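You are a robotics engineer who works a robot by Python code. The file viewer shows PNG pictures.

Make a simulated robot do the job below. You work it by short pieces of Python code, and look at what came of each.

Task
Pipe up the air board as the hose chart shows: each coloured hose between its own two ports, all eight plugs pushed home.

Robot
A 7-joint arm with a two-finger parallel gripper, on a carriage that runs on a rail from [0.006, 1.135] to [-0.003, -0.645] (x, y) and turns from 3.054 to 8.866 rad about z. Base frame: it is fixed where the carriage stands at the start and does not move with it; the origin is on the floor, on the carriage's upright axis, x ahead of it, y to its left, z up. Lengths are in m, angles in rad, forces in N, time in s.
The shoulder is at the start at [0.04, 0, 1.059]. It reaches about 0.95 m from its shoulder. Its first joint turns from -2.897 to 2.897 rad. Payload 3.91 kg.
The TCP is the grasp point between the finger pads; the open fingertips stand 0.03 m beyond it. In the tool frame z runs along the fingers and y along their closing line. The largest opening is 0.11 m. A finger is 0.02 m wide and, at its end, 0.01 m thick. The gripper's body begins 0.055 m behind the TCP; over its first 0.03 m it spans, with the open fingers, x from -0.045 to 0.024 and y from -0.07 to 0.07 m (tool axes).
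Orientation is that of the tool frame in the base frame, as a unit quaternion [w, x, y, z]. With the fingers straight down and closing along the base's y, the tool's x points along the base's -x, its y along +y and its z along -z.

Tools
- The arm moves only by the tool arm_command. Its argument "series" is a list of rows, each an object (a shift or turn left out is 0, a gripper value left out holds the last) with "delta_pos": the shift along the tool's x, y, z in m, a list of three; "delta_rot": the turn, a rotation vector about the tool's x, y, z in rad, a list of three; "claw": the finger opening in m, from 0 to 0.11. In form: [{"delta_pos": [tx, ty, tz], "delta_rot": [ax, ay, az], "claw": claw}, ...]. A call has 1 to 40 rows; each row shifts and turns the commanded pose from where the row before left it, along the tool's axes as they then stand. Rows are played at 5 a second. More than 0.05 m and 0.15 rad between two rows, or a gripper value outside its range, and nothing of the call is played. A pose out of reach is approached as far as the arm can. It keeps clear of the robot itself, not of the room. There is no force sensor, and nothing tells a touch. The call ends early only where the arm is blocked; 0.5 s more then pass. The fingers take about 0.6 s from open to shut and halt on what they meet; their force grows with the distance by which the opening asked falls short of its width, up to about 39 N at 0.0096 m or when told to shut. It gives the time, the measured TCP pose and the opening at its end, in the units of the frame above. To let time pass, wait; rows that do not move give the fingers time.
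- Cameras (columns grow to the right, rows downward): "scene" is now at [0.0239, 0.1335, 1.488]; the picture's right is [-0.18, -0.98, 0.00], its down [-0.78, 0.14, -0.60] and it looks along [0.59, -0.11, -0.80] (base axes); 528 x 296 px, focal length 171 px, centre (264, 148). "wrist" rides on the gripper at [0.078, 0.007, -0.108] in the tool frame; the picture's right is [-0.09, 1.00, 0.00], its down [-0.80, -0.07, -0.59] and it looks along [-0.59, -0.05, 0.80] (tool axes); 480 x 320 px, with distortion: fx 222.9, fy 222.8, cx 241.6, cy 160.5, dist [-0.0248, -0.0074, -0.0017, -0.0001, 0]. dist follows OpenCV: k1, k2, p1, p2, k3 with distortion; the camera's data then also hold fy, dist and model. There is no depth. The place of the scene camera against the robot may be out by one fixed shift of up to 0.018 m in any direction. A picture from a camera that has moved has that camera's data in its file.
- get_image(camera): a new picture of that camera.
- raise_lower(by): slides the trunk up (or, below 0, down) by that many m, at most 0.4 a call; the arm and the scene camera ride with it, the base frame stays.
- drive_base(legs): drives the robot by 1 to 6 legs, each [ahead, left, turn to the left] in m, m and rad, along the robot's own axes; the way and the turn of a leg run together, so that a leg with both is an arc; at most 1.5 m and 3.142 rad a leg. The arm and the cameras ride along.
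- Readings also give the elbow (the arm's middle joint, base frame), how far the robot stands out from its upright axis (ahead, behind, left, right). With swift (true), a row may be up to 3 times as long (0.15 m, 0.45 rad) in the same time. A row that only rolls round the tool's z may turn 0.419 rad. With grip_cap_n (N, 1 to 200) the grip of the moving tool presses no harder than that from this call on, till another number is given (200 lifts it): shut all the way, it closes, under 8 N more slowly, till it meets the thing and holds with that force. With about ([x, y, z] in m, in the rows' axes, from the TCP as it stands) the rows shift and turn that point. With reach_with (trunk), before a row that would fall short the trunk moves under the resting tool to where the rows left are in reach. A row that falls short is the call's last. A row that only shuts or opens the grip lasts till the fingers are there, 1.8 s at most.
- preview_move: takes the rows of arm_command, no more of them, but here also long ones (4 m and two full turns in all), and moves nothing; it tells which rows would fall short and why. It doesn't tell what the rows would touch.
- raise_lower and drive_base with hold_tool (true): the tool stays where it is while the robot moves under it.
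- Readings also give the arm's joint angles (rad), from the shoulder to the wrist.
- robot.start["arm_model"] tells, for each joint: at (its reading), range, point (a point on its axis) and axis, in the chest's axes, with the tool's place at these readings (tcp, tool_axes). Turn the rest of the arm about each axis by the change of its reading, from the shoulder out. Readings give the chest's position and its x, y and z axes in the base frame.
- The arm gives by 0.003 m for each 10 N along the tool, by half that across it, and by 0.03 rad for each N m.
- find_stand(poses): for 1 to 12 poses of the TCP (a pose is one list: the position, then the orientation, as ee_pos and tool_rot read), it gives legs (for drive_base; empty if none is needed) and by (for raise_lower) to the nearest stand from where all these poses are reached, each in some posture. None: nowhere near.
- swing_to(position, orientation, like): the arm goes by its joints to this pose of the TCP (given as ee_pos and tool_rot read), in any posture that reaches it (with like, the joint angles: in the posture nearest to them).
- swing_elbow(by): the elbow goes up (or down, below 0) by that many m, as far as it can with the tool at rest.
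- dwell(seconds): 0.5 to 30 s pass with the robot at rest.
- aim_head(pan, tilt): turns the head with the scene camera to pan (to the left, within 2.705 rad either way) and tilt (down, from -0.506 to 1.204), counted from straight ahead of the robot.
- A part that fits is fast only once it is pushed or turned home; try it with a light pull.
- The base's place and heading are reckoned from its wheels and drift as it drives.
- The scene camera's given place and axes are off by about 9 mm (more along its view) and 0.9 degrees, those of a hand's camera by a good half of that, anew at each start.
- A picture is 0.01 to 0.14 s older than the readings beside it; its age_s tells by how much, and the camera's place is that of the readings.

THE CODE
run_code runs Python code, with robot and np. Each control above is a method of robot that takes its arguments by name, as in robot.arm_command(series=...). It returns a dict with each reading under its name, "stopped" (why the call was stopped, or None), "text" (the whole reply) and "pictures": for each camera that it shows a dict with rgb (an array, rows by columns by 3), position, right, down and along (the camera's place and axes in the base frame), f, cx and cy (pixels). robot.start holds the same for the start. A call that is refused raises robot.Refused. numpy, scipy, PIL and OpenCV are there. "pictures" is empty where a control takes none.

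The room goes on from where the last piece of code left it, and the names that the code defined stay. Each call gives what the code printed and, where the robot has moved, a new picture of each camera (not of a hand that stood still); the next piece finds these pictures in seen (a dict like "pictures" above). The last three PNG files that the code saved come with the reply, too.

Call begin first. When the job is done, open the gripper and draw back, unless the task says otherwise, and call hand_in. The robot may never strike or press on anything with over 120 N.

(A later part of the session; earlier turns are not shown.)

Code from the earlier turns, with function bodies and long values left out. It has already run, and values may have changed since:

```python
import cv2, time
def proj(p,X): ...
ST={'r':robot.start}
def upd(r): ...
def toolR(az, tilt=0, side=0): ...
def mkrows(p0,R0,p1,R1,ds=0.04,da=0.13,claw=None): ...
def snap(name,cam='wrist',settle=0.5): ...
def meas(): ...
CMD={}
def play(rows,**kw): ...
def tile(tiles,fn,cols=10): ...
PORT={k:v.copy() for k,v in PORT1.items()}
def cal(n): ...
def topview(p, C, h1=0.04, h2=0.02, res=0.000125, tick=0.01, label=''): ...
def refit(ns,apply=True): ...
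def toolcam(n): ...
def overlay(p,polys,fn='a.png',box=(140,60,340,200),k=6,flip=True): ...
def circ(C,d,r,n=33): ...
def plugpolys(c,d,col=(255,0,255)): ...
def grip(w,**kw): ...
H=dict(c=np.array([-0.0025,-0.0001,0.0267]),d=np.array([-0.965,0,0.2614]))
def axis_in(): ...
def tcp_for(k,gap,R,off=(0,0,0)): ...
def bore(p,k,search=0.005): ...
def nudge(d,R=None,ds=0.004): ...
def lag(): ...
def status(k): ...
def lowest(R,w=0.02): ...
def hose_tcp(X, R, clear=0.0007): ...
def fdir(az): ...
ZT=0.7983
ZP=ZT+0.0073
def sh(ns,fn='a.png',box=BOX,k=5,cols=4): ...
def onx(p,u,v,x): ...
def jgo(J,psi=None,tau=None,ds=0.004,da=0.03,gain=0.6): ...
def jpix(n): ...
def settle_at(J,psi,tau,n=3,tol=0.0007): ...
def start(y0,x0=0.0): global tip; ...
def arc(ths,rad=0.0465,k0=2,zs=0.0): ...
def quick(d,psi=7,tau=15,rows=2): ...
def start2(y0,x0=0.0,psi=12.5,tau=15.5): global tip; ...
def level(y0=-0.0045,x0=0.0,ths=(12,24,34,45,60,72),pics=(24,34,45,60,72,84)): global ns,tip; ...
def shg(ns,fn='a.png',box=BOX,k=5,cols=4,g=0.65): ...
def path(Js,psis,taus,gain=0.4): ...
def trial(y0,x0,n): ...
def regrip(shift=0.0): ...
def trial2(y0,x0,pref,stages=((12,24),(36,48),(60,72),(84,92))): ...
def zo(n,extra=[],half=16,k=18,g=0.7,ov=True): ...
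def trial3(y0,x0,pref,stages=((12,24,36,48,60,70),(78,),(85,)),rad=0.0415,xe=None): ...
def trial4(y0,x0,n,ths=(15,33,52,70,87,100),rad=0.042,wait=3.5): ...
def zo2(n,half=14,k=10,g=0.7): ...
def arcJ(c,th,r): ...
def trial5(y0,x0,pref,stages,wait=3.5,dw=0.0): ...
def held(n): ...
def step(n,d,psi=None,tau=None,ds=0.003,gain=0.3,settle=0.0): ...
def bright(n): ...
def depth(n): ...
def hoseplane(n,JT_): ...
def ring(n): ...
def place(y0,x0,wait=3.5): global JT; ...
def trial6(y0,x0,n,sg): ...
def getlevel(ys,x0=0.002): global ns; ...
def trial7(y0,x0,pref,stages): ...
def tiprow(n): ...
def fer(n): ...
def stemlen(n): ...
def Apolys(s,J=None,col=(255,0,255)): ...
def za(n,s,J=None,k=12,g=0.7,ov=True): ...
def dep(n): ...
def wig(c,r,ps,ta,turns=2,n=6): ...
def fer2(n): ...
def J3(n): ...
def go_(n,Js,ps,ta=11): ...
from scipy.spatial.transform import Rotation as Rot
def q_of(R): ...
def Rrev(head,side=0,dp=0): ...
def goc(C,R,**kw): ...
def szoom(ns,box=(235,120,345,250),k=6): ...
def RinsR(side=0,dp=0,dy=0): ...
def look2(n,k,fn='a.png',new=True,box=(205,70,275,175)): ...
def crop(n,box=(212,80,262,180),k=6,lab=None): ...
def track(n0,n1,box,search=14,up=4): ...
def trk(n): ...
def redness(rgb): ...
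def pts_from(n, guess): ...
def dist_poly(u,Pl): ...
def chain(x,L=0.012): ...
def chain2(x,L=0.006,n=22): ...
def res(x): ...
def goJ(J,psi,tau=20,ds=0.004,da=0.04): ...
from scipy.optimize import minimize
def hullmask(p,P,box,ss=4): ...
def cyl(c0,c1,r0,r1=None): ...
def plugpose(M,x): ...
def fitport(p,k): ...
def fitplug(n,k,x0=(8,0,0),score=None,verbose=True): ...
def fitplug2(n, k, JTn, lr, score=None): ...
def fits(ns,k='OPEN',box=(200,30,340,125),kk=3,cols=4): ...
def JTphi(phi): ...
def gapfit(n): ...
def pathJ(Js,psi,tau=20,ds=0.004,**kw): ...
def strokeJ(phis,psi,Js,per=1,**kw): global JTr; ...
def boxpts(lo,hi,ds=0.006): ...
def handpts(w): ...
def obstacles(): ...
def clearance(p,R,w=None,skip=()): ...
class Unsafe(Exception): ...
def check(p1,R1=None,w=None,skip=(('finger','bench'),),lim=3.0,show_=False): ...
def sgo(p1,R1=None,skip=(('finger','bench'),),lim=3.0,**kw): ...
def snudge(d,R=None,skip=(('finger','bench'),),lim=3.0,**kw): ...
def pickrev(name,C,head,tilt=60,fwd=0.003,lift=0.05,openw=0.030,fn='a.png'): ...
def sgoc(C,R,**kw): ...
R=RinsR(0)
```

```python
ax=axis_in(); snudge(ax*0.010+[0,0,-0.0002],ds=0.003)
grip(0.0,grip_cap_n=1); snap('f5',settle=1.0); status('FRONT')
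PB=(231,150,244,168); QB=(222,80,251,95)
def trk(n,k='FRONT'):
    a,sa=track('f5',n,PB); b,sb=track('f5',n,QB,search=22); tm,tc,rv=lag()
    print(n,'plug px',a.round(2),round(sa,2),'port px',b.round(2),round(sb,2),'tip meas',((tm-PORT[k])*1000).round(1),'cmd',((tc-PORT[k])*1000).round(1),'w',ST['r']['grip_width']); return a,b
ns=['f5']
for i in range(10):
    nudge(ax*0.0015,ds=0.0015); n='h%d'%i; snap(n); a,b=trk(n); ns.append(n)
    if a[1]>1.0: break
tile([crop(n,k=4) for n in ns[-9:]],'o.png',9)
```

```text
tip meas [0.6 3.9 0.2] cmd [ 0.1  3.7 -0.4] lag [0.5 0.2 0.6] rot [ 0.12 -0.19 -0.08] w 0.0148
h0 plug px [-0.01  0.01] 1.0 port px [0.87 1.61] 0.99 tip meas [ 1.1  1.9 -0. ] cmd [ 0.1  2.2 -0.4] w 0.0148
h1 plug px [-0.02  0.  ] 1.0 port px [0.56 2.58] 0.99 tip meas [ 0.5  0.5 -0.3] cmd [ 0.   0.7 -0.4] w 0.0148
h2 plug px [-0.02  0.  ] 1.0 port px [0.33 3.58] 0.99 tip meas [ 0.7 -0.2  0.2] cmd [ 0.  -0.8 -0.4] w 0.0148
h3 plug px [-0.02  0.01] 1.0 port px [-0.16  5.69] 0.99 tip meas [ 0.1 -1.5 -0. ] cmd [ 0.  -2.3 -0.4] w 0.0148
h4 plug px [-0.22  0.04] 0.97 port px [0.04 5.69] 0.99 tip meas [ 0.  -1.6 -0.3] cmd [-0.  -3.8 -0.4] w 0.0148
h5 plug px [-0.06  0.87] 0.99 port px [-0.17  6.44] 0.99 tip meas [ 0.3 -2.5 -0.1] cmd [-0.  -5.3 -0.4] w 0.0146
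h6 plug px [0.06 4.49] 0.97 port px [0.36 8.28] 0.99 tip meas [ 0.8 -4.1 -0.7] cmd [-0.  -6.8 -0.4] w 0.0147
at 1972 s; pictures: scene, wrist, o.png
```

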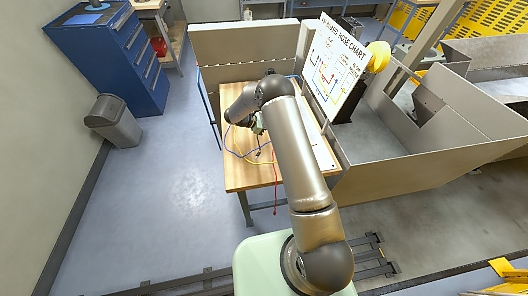

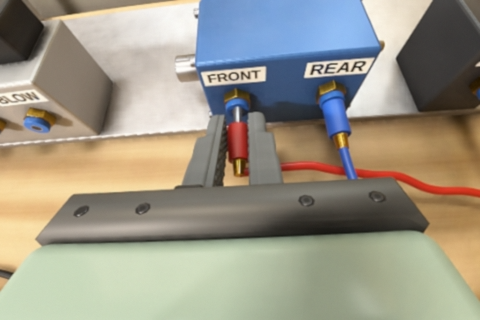

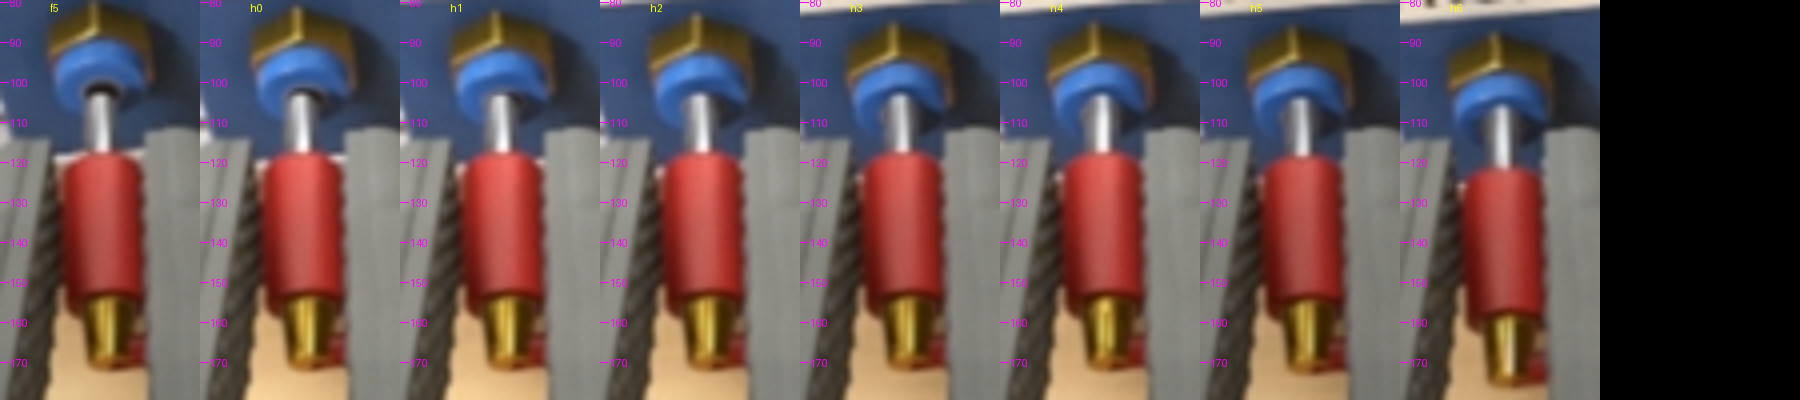

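```python
ns=['h6']; last=track('f5','h6',PB)[0][1]
for cap in (2,3,5):
    grip(0.0,grip_cap_n=cap); upd(robot.dwell(seconds=0.5))
    for i in range(7):
        nudge(ax*0.0012,ds=0.0012); n='c%d_%d'%(cap,i); snap(n); a,b=trk(n); ns.append(n)
        slip=a[1]-last; last=a[1]
        if slip>0.6 or b[1]-a[1]*0.65>13: break
    if b[1]-a[1]*0.65>11: break
tile([crop(n,box=(212,80,262,186),k=4) for n in ns[-9:]],'p.png',9)
```

```text
c2_0 plug px [0.24 5.83] 0.91 port px [0.06 9.16] 0.99 tip meas [ 0.8 -5.6 -0.5] cmd [-0.1 -8.  -0.4] w 0.0148
c3_0 plug px [0.37 8.25] 0.88 port px [ 0.37 10.46] 0.99 tip meas [ 0.7 -7.1 -0.6] cmd [-0.1 -9.2 -0.4] w 0.0148
c5_0 plug px [ 0.81 10.4 ] 0.94 port px [ 0.03 11.31] 0.99 tip meas [ 0.1 -8.4 -0.4] cmd [ -0.1 -10.4  -0.4] w 0.0144
at 1977 s; pictures: scene, wrist, p.png
```

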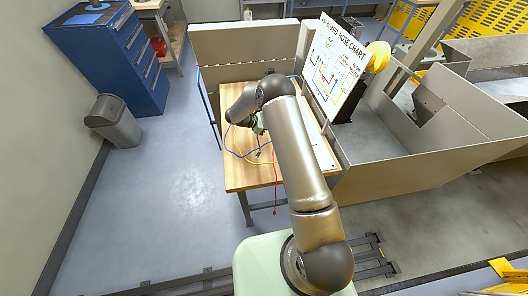

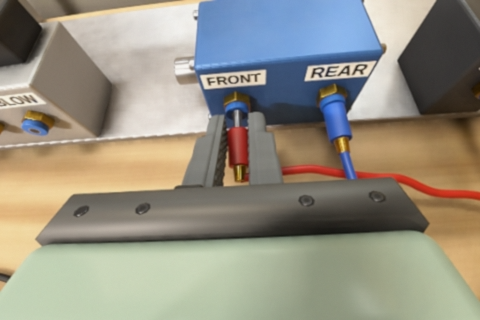

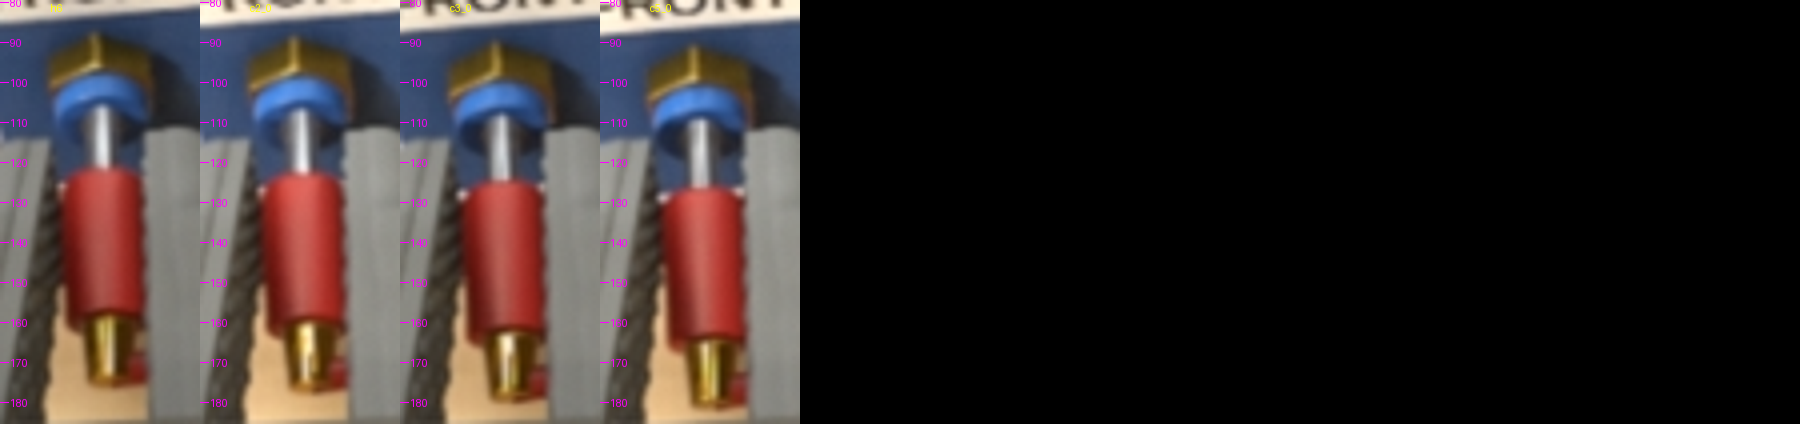

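```python
grip(0.0,grip_cap_n=200); snap('c6')
def fit_inhand(n,x0=None,score=None,pri=0.0):
    # plug between the pads: centre (x,z) and pitch in the tool frame, from the body's outline and the stem's tip
    p=toolcam(n); box=(215,95,262,184); S_=(score or (lambda im:np.clip(redness(im)/0.12,0,1)))(p['rgb'][box[1]:box[3],box[0]:box[2]])
    def pose(x): return np.array([x[0]/1000,-0.0002,x[1]/1000]),np.array([np.cos(np.radians(x[2])),0,np.sin(np.radians(x[2]))])
    return p,box,S_,pose
def silh(n,k='FRONT'):
    p=cal(n); M,s_=bore(cal('f1'),k); ims=[]
    return p
M_=PORT['FRONT']+np.array([0.0001,0,-0.0006])
def trackport(n):
    # mouth as seen in picture n: from f1's bore, moved with the tracked nut
    p=cal(n); p5=cal('f1'); nut=M_+axis_in()*0.010+[0,0,0.008]
    u1=proj(p5,nut)[0]; bx=(int(u1[0])-14,int(u1[1])-8,int(u1[0])+14,int(u1[1])+8); d,s=track('f1',n,bx,search=25)
    e=u1+d-proj(p,nut)[0]; dist=np.dot(nut-p['position'],p['along'])
    return M_+(p['right']*e[0]+p['down']*e[1])*dist/222.9
def fit3(n):
    p=cal(n); M=trackport(n); box=(215,105,262,184); S_=np.clip(redness(p['rgb'][box[1]:box[3],box[0]:box[2]])/0.12,0,1)
    def f(x):
        tip,d=plugpose(M,x); m=hullmask(p,cyl(tip-d*0.016,tip-d*0.042,0.00735),box)
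        m2=hullmask(p,cyl(tip-d*0.042,tip-d*0.052,0.0047,0.0035),box); m=np.where(m2>128,0,m).astype(np.uint8) if False else m
        m=cv2.resize(cv2.GaussianBlur(m,(0,0),3),S_.shape[::-1],interpolation=cv2.INTER_AREA)/255.
        return -(m*(S_-0.4)).sum()
    best=min(([dd,0,z_] for dd in range(-4,9,2) for z_ in range(-20,21,5)),key=f)
    r=minimize(f,best,method='Nelder-Mead',options=dict(xatol=0.02,fatol=0.01,initial_simplex=np.array(best)+np.array([[0,0,0],[1.,0,0],[0,2,0],[0,0,2]])))
    tip,d=plugpose(M,r.x); print(n,r.x.round(1),'c',(p['Rt'].T@(tip-0.029*d-p['t'])*1000).round(1),'d',(p['Rt'].T@d).round(3))
    return overlay(p,[(circ(M,axis_in(),0.0085),(0,255,0))]+[(circ(tip-d*s,d,r_),(0,255,255)) for s,r_ in((0.016,0.00735),(0.042,0.00735),(0.052,0.0035))],None,box=(212,85,262,186),k=7,flip=False)
print(H)
tile([fit3(n) for n in ('f5','h3','h4','h6','c6')],'q.png',5)
```

```text
{'c': array([-0.0074, -0.0002,  0.0251]), 'd': array([0.498 , 0.    , 0.8672])}
f5 [-0.9  1.9 -4. ] c [-8.7 -1.1 29.3] d [0.558 0.031 0.829]
h3 [ 4.6  1.5 -4.1] c [-8.3 -1.1 29. ] d [0.561 0.026 0.827]
h4 [ 4.5  1.8 -3.6] c [-8.1 -1.  28.5] d [0.555 0.03  0.831]
h6 [ 4.8  2.5 -8.5] c [-10.8  -1.1  27.6] d [0.622 0.04  0.782]
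c6 [  4.2   3.4 -12.4] c [-13.8  -1.4  25.4] d [0.677 0.057 0.734]
at 1978 s; pictures: scene, wrist, q.png
```

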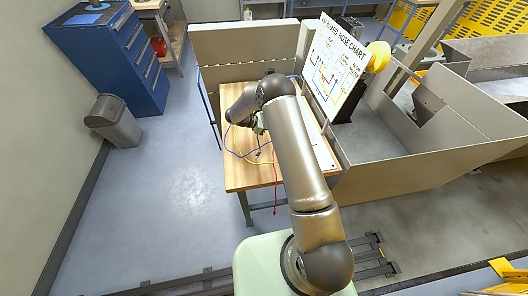

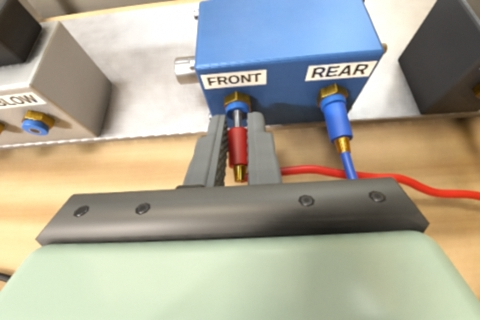

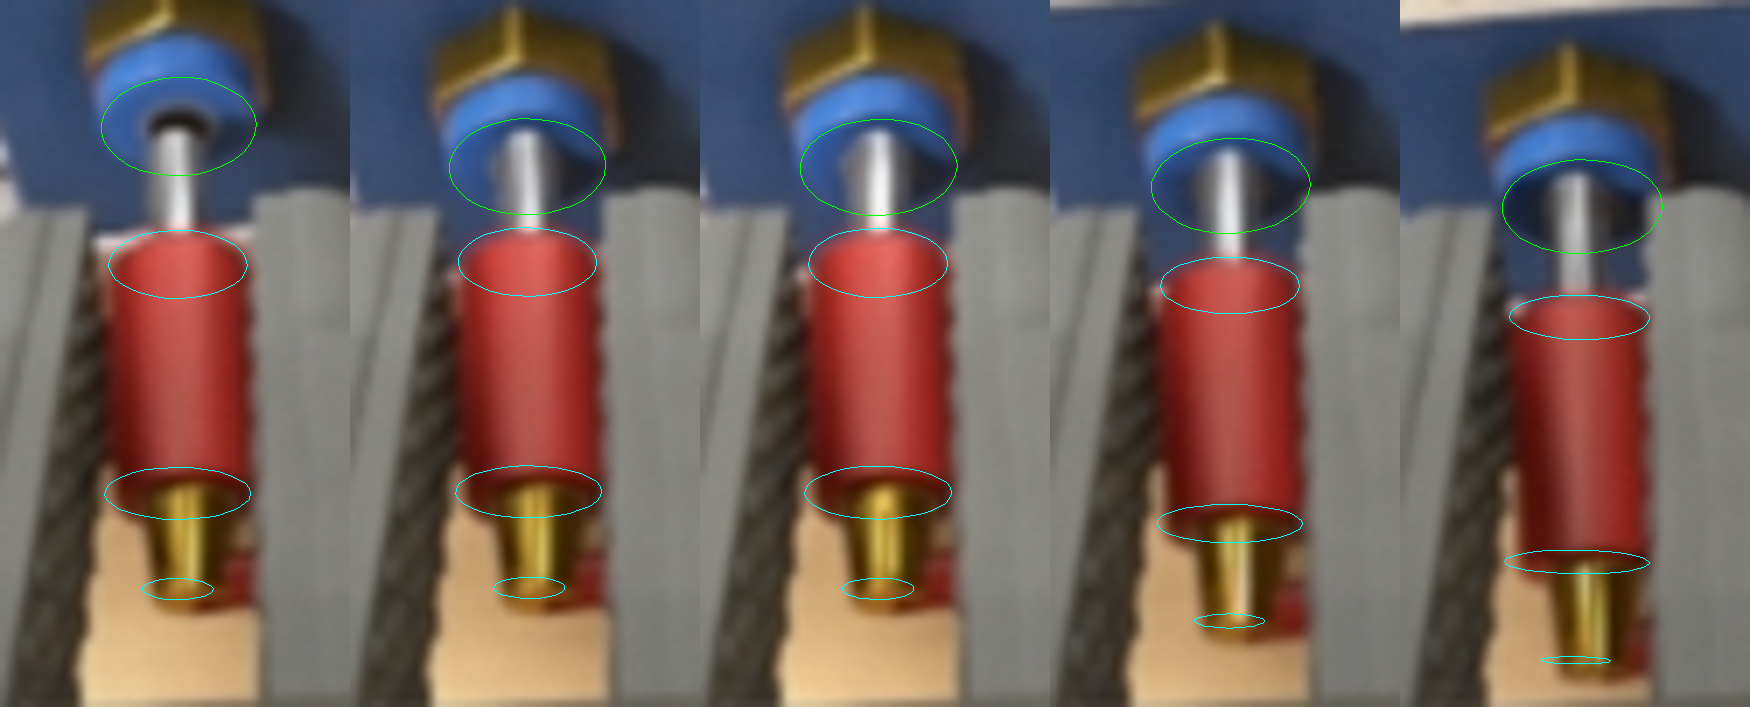

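```python
def fit3v(n,ret=False):
    p=cal(n); M=trackport(n); box=(215,105,262,184); S_=np.clip(redness(p['rgb'][box[1]:box[3],box[0]:box[2]])/0.12,0,1)
    def f(x):
        tip,d=plugpose(M,x); m=hullmask(p,cyl(tip-d*0.016,tip-d*0.042,0.00735),box)
        m=cv2.resize(cv2.GaussianBlur(m,(0,0),3),S_.shape[::-1],interpolation=cv2.INTER_AREA)/255.
        return -(m*(S_-0.4)).sum()
    best=min(([dd,0,z_] for dd in range(-2,15,2) for z_ in range(-20,21,5)),key=f)
    r=minimize(f,best,method='Nelder-Mead',options=dict(xatol=0.02,fatol=0.01,initial_simplex=np.array(best)+np.array([[0,0,0],[1.,0,0],[0,2,0],[0,0,2]])))
    p_,R_=meas(); print(n,'depth,yaw,pitch',r.x.round(1),'lag',((p_-CMD['p'])*1000).round(1)); return r.x
def pivot(P,axis,deg,ds=0.003):
    Q=Rot.from_rotvec(np.array(axis)*np.radians(deg)).as_matrix(); T=P+Q@(CMD['p']-P); R1=Q@CMD['R']
    check(T,R1); ok=play(mkrows(CMD['p'],CMD['R'],T,R1,ds,0.03))
    if ok: CMD['p']=T; CMD['R']=R1
nudge(-ax*0.0022,ds=0.002)
pivot(M_+ax*0.003,[1,0,0],10.0); snap('d0'); fit3v('d0')
ns=['c6','d0']
for i in range(4):
    nudge(ax*0.0012,ds=0.0012); n='d%d'%(i+1); snap(n); x=fit3v(n); ns.append(n)
tile([crop(n,box=(212,80,262,186),k=5) for n in ns],'r.png',7)
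```

```text
d0 depth,yaw,pitch [ 4.3  1.7 -1.1] lag [-0.2  1.8  0.1]
d1 depth,yaw,pitch [4.  1.3 0.1] lag [-0.2  3.1  0.6]
d2 depth,yaw,pitch [ 4.2  1.4 -1. ] lag [0.1 3.6 0.5]
d3 depth,yaw,pitch [ 4.2  1.6 -1. ] lag [0.6 4.3 0.7]
d4 depth,yaw,pitch [ 4.5  1.7 -1.4] lag [0.2 5.4 0.3]
at 1985 s; pictures: scene, wrist, r.png
```

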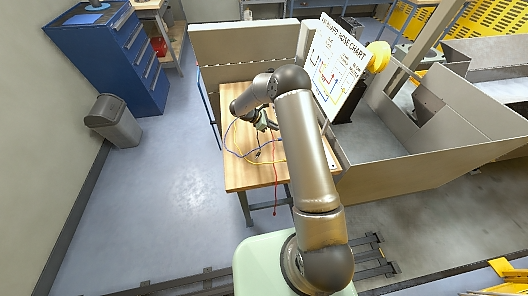

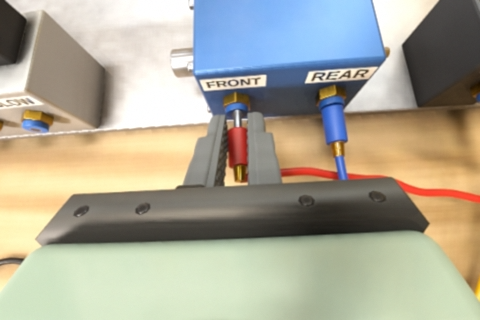

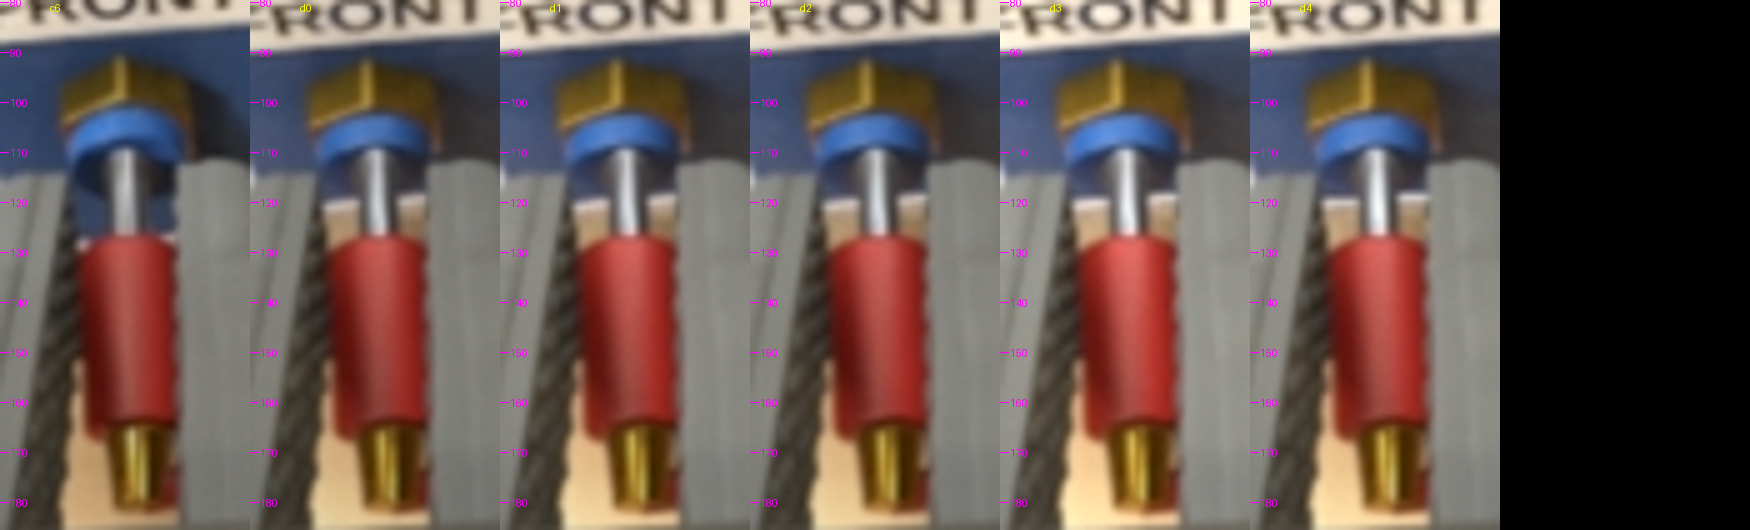

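```python
nudge(-ax*0.0075,ds=0.002); snap('e0'); fit3v('e0')
P0=CMD['p'].copy(); ns=['e0']
for i,(dx,dz) in enumerate(((0,0),(0,1.0),(0,-1.0),(1.0,0),(-1.0,0))):
    off=np.array([dx,0,dz])/1000
    nudge(P0+off-CMD['p'],ds=0.002); snap('e%da'%i,settle=0.5); xa=fit3v('e%da'%i)
    nudge(ax*0.0048,ds=0.0012); n='e%db'%i; snap(n); print((dx,dz),end=' '); x=fit3v(n); ns+=['e%da'%i,n]
    if x[0]>5.6: break
tile([crop(n,box=(215,85,260,135),k=4) for n in ns],'s.png',11)
```

```text
e0 depth,yaw,pitch [ 3.   2.  -2.8] lag [-0.6 -0.4 -1.2]
e0a depth,yaw,pitch [ 2.7  2.  -1.9] lag [-0.3 -0.4 -0.3]
(0, 0) e0b depth,yaw,pitch [ 4.1  1.8 -3. ] lag [-0.4  3.4 -0.9]
e1a depth,yaw,pitch [ 1.9  0.5 -3.8] lag [-0.9  0.6 -2. ]
(0, 1.0) e1b depth,yaw,pitch [ 4.5 -0.  -2.1] lag [-0.9  3.5 -1.1]
e2a depth,yaw,pitch [ 1.7  0.4 -5.2] lag [-0.5  1.2 -2.5]
(0, -1.0) e2b depth,yaw,pitch [ 3.8  1.2 -4.2] lag [ 0.2  3.7 -1.6]
e3a depth,yaw,pitch [ 1.8  1.8 -3.4] lag [-0.9  0.6 -1.2]
(1.0, 0) e3b depth,yaw,pitch [ 4.1  1.7 -1.8] lag [-0.8  3.4 -0.4]
e4a depth,yaw,pitch [ 1.9 -0.4 -2.5] lag [ 0.   1.7 -0.5]
(-1.0, 0) e4b depth,yaw,pitch [ 4.2 -0.1 -0.9] lag [-0.1  3.5  0.3]
at 2003 s; pictures: scene, wrist, s.png
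```

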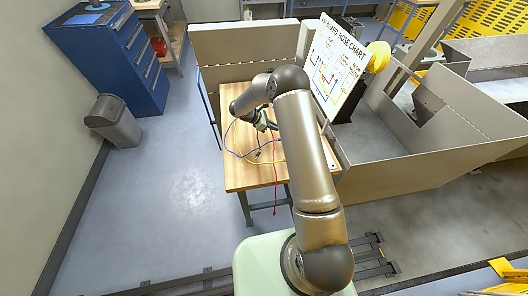

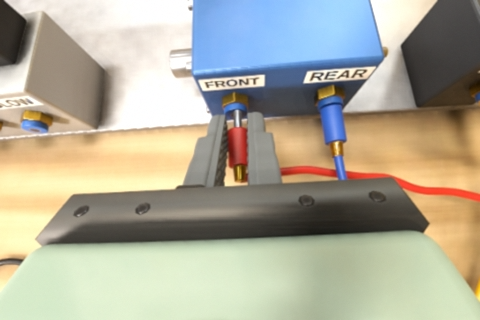

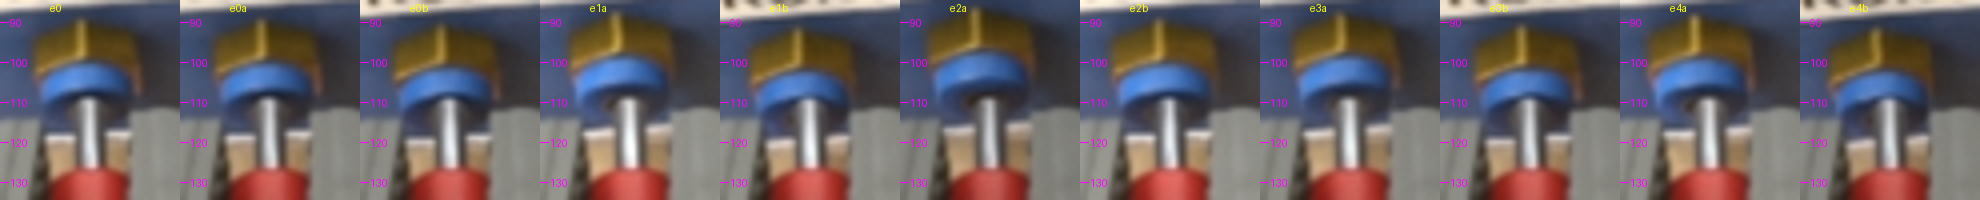

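```python
nudge([0.0017,0.0008,0.0005],ds=0.001)
ns=[]; cur_=np.zeros(2); done=False
for i,(pt,yw) in enumerate(((2,0),(4,0),(6,0),(8,0),(4,2),(2,3),(0,3),(-2,2),(-3,0),(-2,-2),(0,-3),(3,-3),(5,-2))):
    Pv=M_+ax*0.0045+ax*0.0025
    pivot(Pv,[1,0,0],pt-cur_[0]); 
    if yw!=cur_[1]: pivot(Pv,[0,0,1],yw-cur_[1])
    cur_=np.array([pt,yw],float); n='v%d'%i; snap(n); print((pt,yw),end=' '); x=fit3v(n); ns.append(n)
    if x[0]>5.6: break
tile([crop(n,box=(215,85,260,135),k=4) for n in ns[-10:]],'t.png',10)
```

```text
(2, 0) v0 depth,yaw,pitch [4.5 1.3 0.4] lag [-1.3  2.7  0.2]
(4, 0) v1 depth,yaw,pitch [4.2 0.6 1.6] lag [-1.2  3.3 -0.5]
(6, 0) v2 depth,yaw,pitch [4.1 1.3 2.7] lag [-1.1  3.1 -1.4]
(8, 0) v3 depth,yaw,pitch [3.9 2.  4.3] lag [-0.7  3.6 -1.3]
(4, 2) v4 depth,yaw,pitch [ 4.2 -0.6  1.6] lag [-0.6  3.4 -0.3]
(2, 3) v5 depth,yaw,pitch [ 4.1 -0.1  0.7] lag [ 0.2  2.8 -0.3]
(0, 3) v6 depth,yaw,pitch [ 3.8 -1.  -0.2] lag [-0.3  2.9 -0.3]
(-2, 2) v7 depth,yaw,pitch [ 4.1 -1.1 -3.8] lag [-1.1  0.8 -0.6]
(-3, 0) v8 depth,yaw,pitch [ 4.5 -0.1 -4.4] lag [-1.3  1.   0.1]
(-2, -2) v9 depth,yaw,pitch [ 4.2  4.1 -1.8] lag [-0.3  1.1  0.7]
(0, -3) v10 depth,yaw,pitch [ 4.2  6.1 -0.4] lag [0.2 1.4 0.1]
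(3, -3) v11 depth,yaw,pitch [4.5 5.7 0. ] lag [-0.4  1.6 -0.4]
(5, -2) v12 depth,yaw,pitch [4.1 4.4 3.4] lag [-0.6  1.9  0.3]
at 2028 s; pictures: scene, wrist, t.png
```

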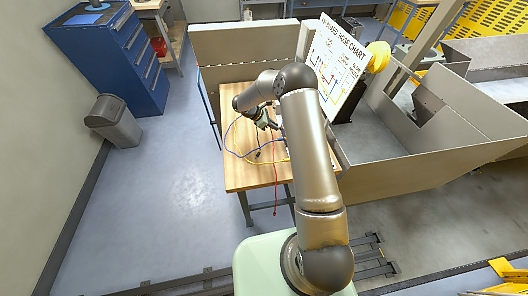

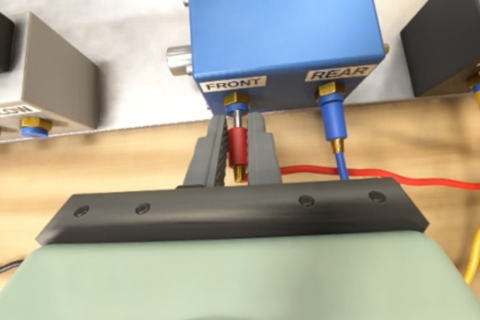

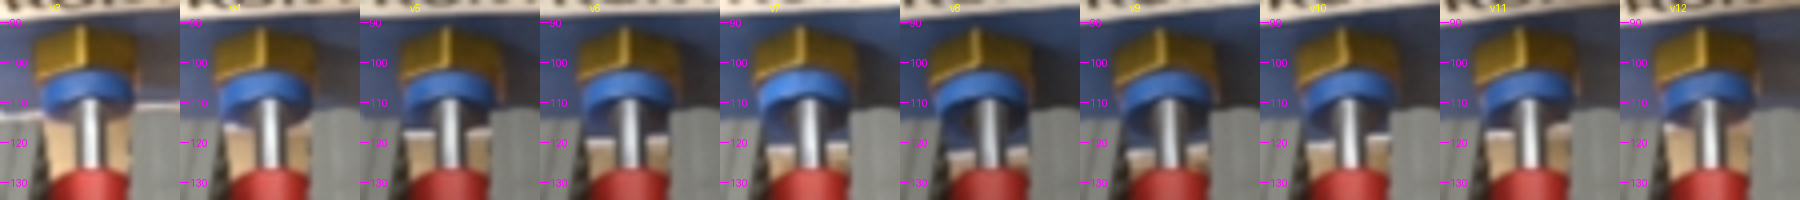

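```python
Pv=M_+ax*0.006
nudge(-ax*0.002,ds=0.002); pivot(Pv,[0,0,1],2); pivot(Pv,[1,0,0],-4)
nudge(-ax*0.011,ds=0.002); snap('u0')
print(np.degrees(np.arcsin(CMD['R'][2,2])), CMD['R'][:,1])
ims=[crop(n,box=(212,78,262,188),k=9) for n in ('f1','u0')]
tile(ims,'u.png',4)
```

```text
-40.89467250985283 [-0.9999  0.0115  0.0128]
at 2034 s; pictures: scene, wrist, u.png
```

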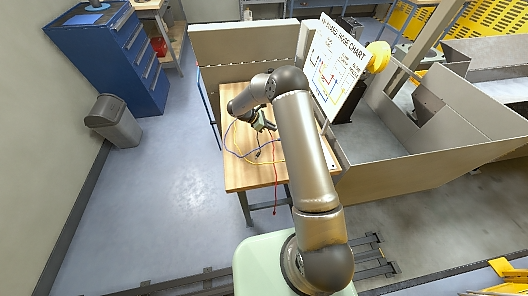

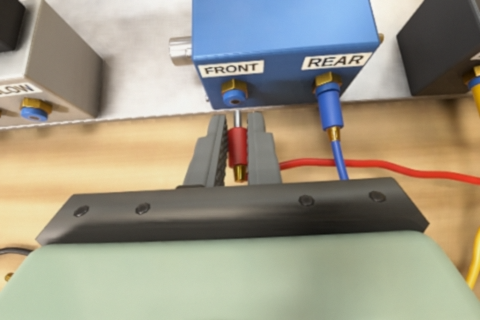

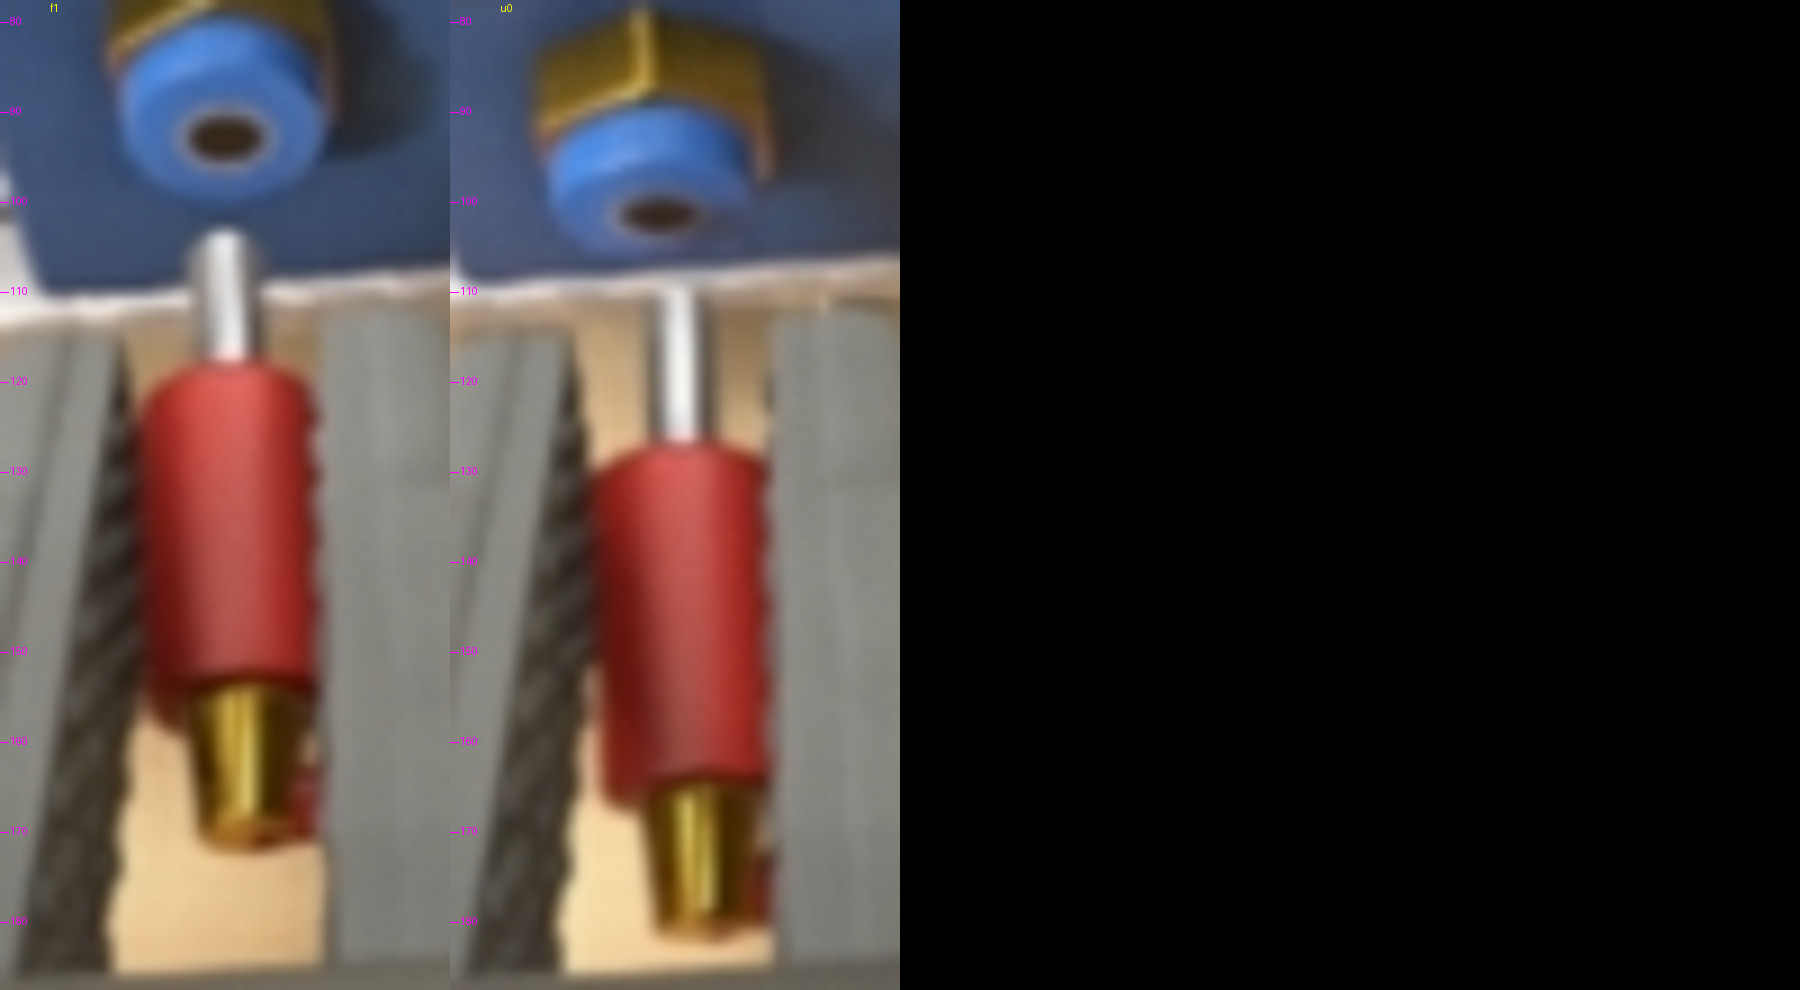

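```python
H['c']=np.array([-0.0125,-0.0002,0.0225]); t_=np.radians(49); H['d']=np.array([np.cos(t_),0,np.sin(t_)])
snudge([0,0.02,0.005],ds=0.008)
sgoc([0.68,-0.05,0.86],Rrev(-70),ds=0.015,da=0.1)
sgoc([0.765,-0.062,0.85],Rrev(-15),ds=0.015,da=0.1)
R=Rrev(-12); C=np.array([0.78,-0.064,ZP]); T=C-R@H['c']; print('finger clear',T[2]+lowest(R)-ZT)
T[2]=max(T[2],ZT+0.0007-lowest(R))
sgo(T+[0,0,0.012],R,ds=0.01); sgo(T+[0,0,0.0005],R,ds=0.003); snap('a0')
grip(0.03); snap('a1',settle=1.0); snudge([-0.004,0,0.03],ds=0.01); snap('a2')
tile([topview(cal(n),[0.78,-0.064,ZP],0.045,0.03,0.000125) for n in ('a1','a2')],'v.png',2)
```

```text
finger clear 0.00426633123312814
at 2047 s; pictures: scene, wrist, v.png
```

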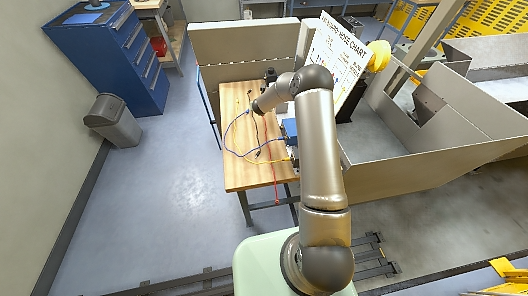

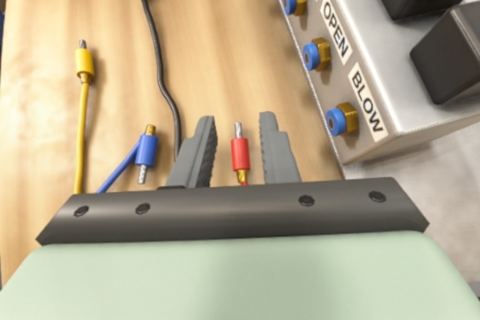

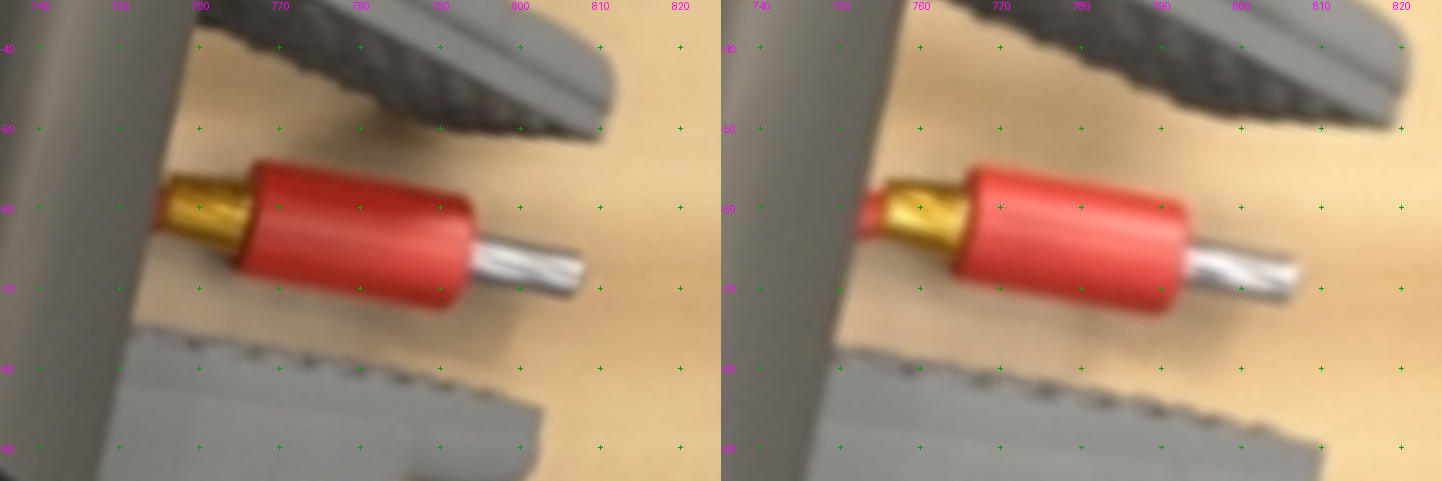

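```python
pickrev('rh',[0.7785,-0.064],-10,fwd=0.003,fn='w.png')
sgoc([0.74,-0.06,0.86],Rrev(-40),ds=0.015,da=0.1)
sgoc([0.66,-0.05,0.86],Rrev(-80),ds=0.015,da=0.1)
R=RinsR(0)
sgo(tcp_for('FRONT',0.03,R),R,ds=0.015,da=0.1); snap('f0')
sgo(tcp_for('FRONT',0.014,R,(0,0,-0.0006)),R,ds=0.006); snap('f1')
e,s_=look2('f1','FRONT',new=False,fn='x.png')
```

```text
clear at grasp [(12.9, 'body', 'bench'), (33.6, 'finger', 'cBLOW')]
w 0.0137
c [-0.0062  0.0004  0.0252] d [0.4959 0.0022 0.8684]
f1 tip-port [ 0.2 14.9 -0.6] bore at [1.7 0.  0.1] s 0.98 tip-bore [-1.5 14.9 -0.8] axis err deg [ 0.2 -0.   0.2]
at 2062 s; pictures: scene, wrist, w.png, x.png
```

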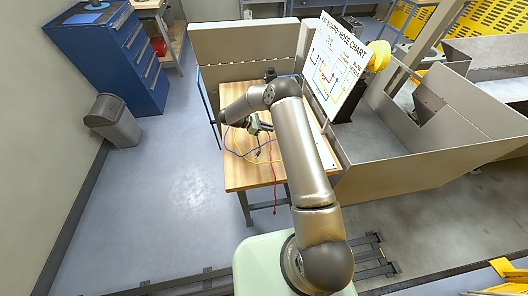

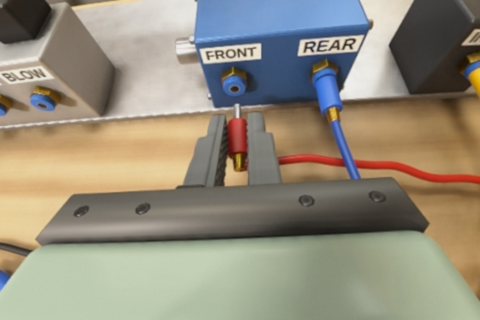

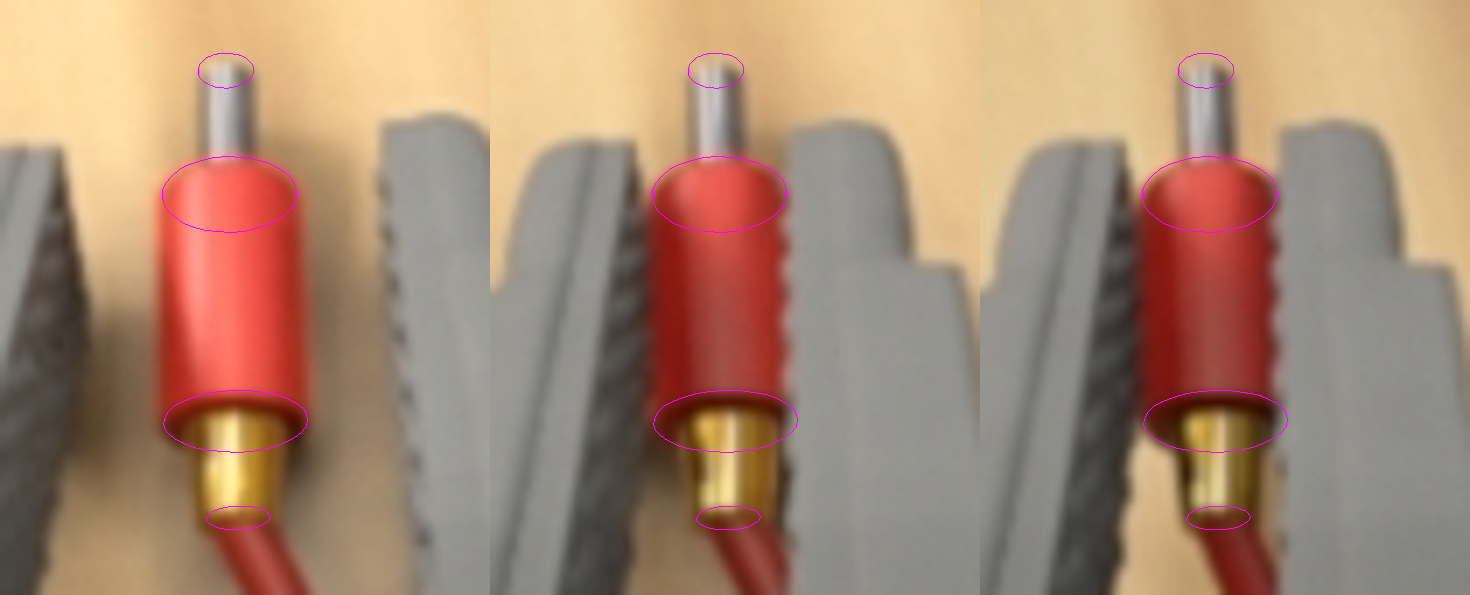

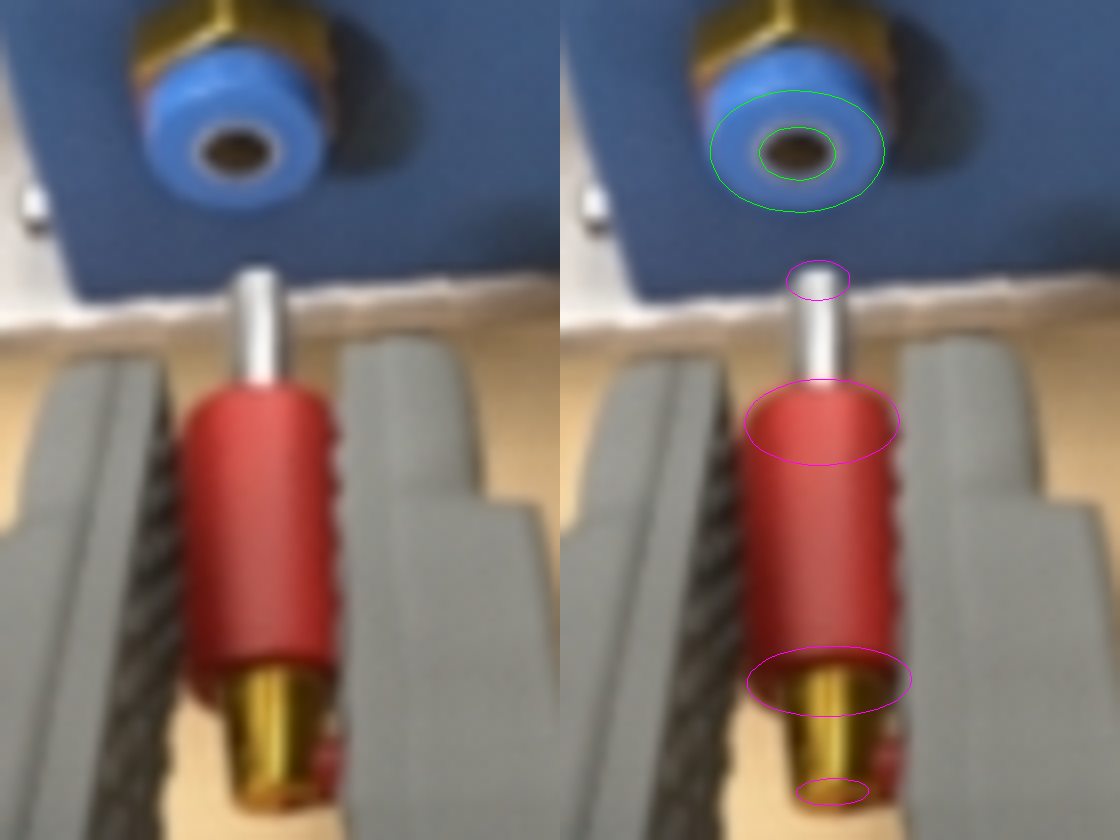

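```python
H['c']=H['c']-0.0007*H['d']
e,s_=look2('f1','FRONT',new=False,fn=None)
nudge([-e[0],0.006-e[1],-e[2]],ds=0.003); e,s_=look2('f2','FRONT',fn=None)
nudge([-e[0],0.003-e[1],-e[2]],ds=0.002); e,s_=look2('f5','FRONT',fn=None)
PB=(231,150,244,168); QB=(222,80,251,95); ns=['f2','f5']
for i in range(7):
    nudge(ax*0.0015,ds=0.0015); n='h%d'%i; snap(n); a,b=trk(n); ns.append(n)
    tm,tc,_=lag()
    if (tm-tc)[1]>0.0028: break
tile([crop(n,box=(215,78,260,135),k=4) for n in ns],'y.png',10)
```

```text
f1 tip-port [ 0.2 15.6 -0.6] bore at [1.7 0.  0.1] s 0.98 tip-bore [-1.5 15.6 -0.8] axis err deg [ 0.2 -0.   0.2]
f2 tip-port [ 1.8  5.3 -0.4] bore at [ 0.8  0.  -1.5] s 0.92 tip-bore [1.  5.3 1.1] axis err deg [ 0.2 -0.   0.2]
f5 tip-port [ 0.5  1.8 -1.3] bore at [ 1.2  0.  -0.2] s 0.88 tip-bore [-0.8  1.8 -1.1] axis err deg [ 0.1 -0.   0.2]
h0 plug px [-0.01 -0.01] 1.0 port px [0.88 1.17] 0.99 tip meas [ 1.   0.8 -1.3] cmd [ 0.6  1.5 -1. ] w 0.0137
h1 plug px [-0.02 -0.01] 1.0 port px [0.6  2.27] 0.99 tip meas [ 0.7 -0.3 -1.7] cmd [ 0.6  0.  -1. ] w 0.0137
h2 plug px [-0.02 -0.01] 1.0 port px [1.37 4.51] 0.99 tip meas [ 1.3 -2.9 -1. ] cmd [ 0.6 -1.5 -1. ] w 0.0137
h3 plug px [-0.02 -0.01] 1.0 port px [1.29 5.86] 0.99 tip meas [ 1.8 -4.2 -1.9] cmd [ 0.6 -3.  -1. ] w 0.0137
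h4 plug px [-0.06 -0.05] 0.99 port px [1.1  6.23] 0.99 tip meas [ 1.6 -4.8 -2.1] cmd [ 0.5 -4.5 -1. ] w 0.0137
h5 plug px [-0.06 -0.06] 0.99 port px [1.08 6.95] 0.99 tip meas [ 1.3 -5.1 -2.3] cmd [ 0.5 -6.  -1. ] w 0.0137
h6 plug px [-0.05 -0.06] 0.99 port px [1.31 8.37] 0.99 tip meas [ 1.7 -6.7 -1.8] cmd [ 0.5 -7.5 -1. ] w 0.0137
at 2075 s; pictures: scene, wrist, y.png
```

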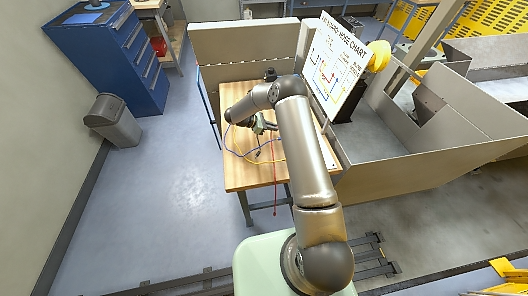

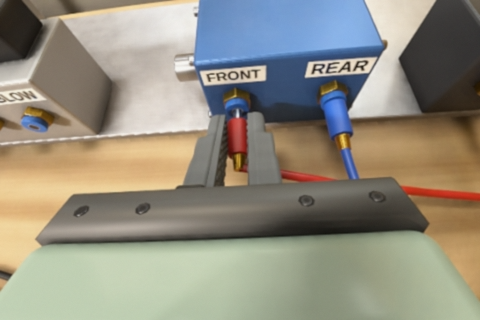

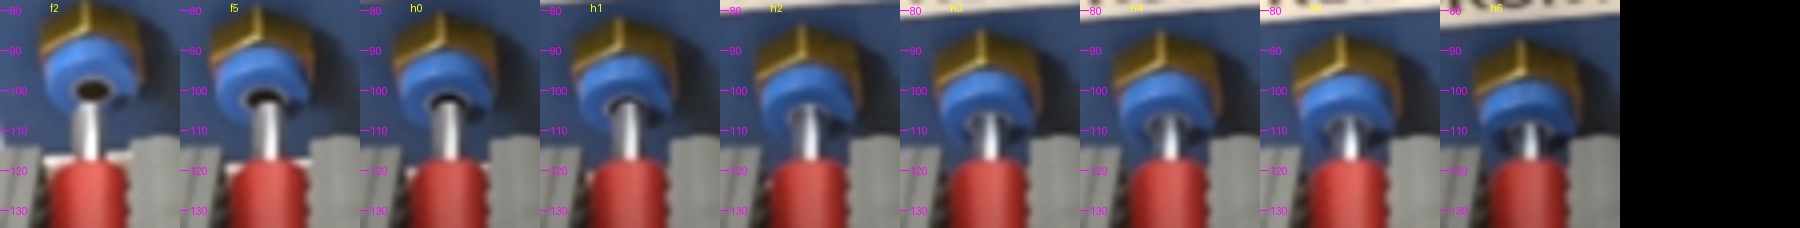

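```python
def portpx(n): 
    b,s=track('f5',n,QB,search=22); return b
def play_at(tag,amp=0.003):
    o=[]
    for i,dx in enumerate((amp,-2*amp,amp)):
        nudge([dx,0,0],ds=0.002); n='%s_%d'%(tag,i); snap(n); o.append(portpx(n)); 
    a,_=track('f5',n,PB); tm,tc,_=lag()
    print(tag,'port px',[x.round(2).tolist() for x in o],'play mm %.2f'%((o[0][0]-o[1][0])/1.27),'depth~%.1f'%(-2.3+np.mean([x[1] for x in o])/0.93),'plug',a.round(1),'meas',((tm-PORT['FRONT'])*1000).round(1))
nudge([0.0008,0,-0.0006],ds=0.001)
play_at('p0')
for i,d in enumerate((0.003,0.0012,0.0012,0.0012,0.0012)):
    nudge(-ax*d,ds=0.0012); play_at('p%d'%(i+1))
tile([crop('p%d_%d'%(i,j),box=(218,85,258,125),k=4) for j in (0,1) for i in range(6)],'z.png',6)
```

```text
p0 port px [[1.63, 8.47], [1.1, 8.7], [1.37, 8.77]] play mm 0.42 depth~7.0 plug [-0.  -0.1] meas [ 2.  -6.2 -2.2]
p1 port px [[1.58, 8.68], [1.21, 7.56], [1.4, 7.47]] play mm 0.29 depth~6.2 plug [-0.1 -0.1] meas [ 1.3 -5.9 -2.1]
p2 port px [[1.79, 5.79], [-0.45, 3.67], [1.0, 4.88]] play mm 1.76 depth~2.8 plug [-0.1 -0. ] meas [-0.2 -2.9 -1.7]
p3 port px [[6.23, 2.28], [-0.15, 4.04], [1.75, 3.49]] play mm 5.03 depth~1.2 plug [-0.1 -0. ] meas [ 0.1 -2.4 -2.9]
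p4 port px [[5.25, 2.2], [-1.03, 3.81], [2.09, 4.29]] play mm 4.94 depth~1.4 plug [-0.1 -0.1] meas [ 0.5 -1.9 -1.5]
p5 port px [[4.3, 2.14], [-3.04, 2.03], [1.46, 2.82]] play mm 5.78 depth~0.2 plug [-0.1 -0.1] meas [ 0.1 -1.3 -2.2]
at 2109 s; pictures: scene, wrist, z.png
```

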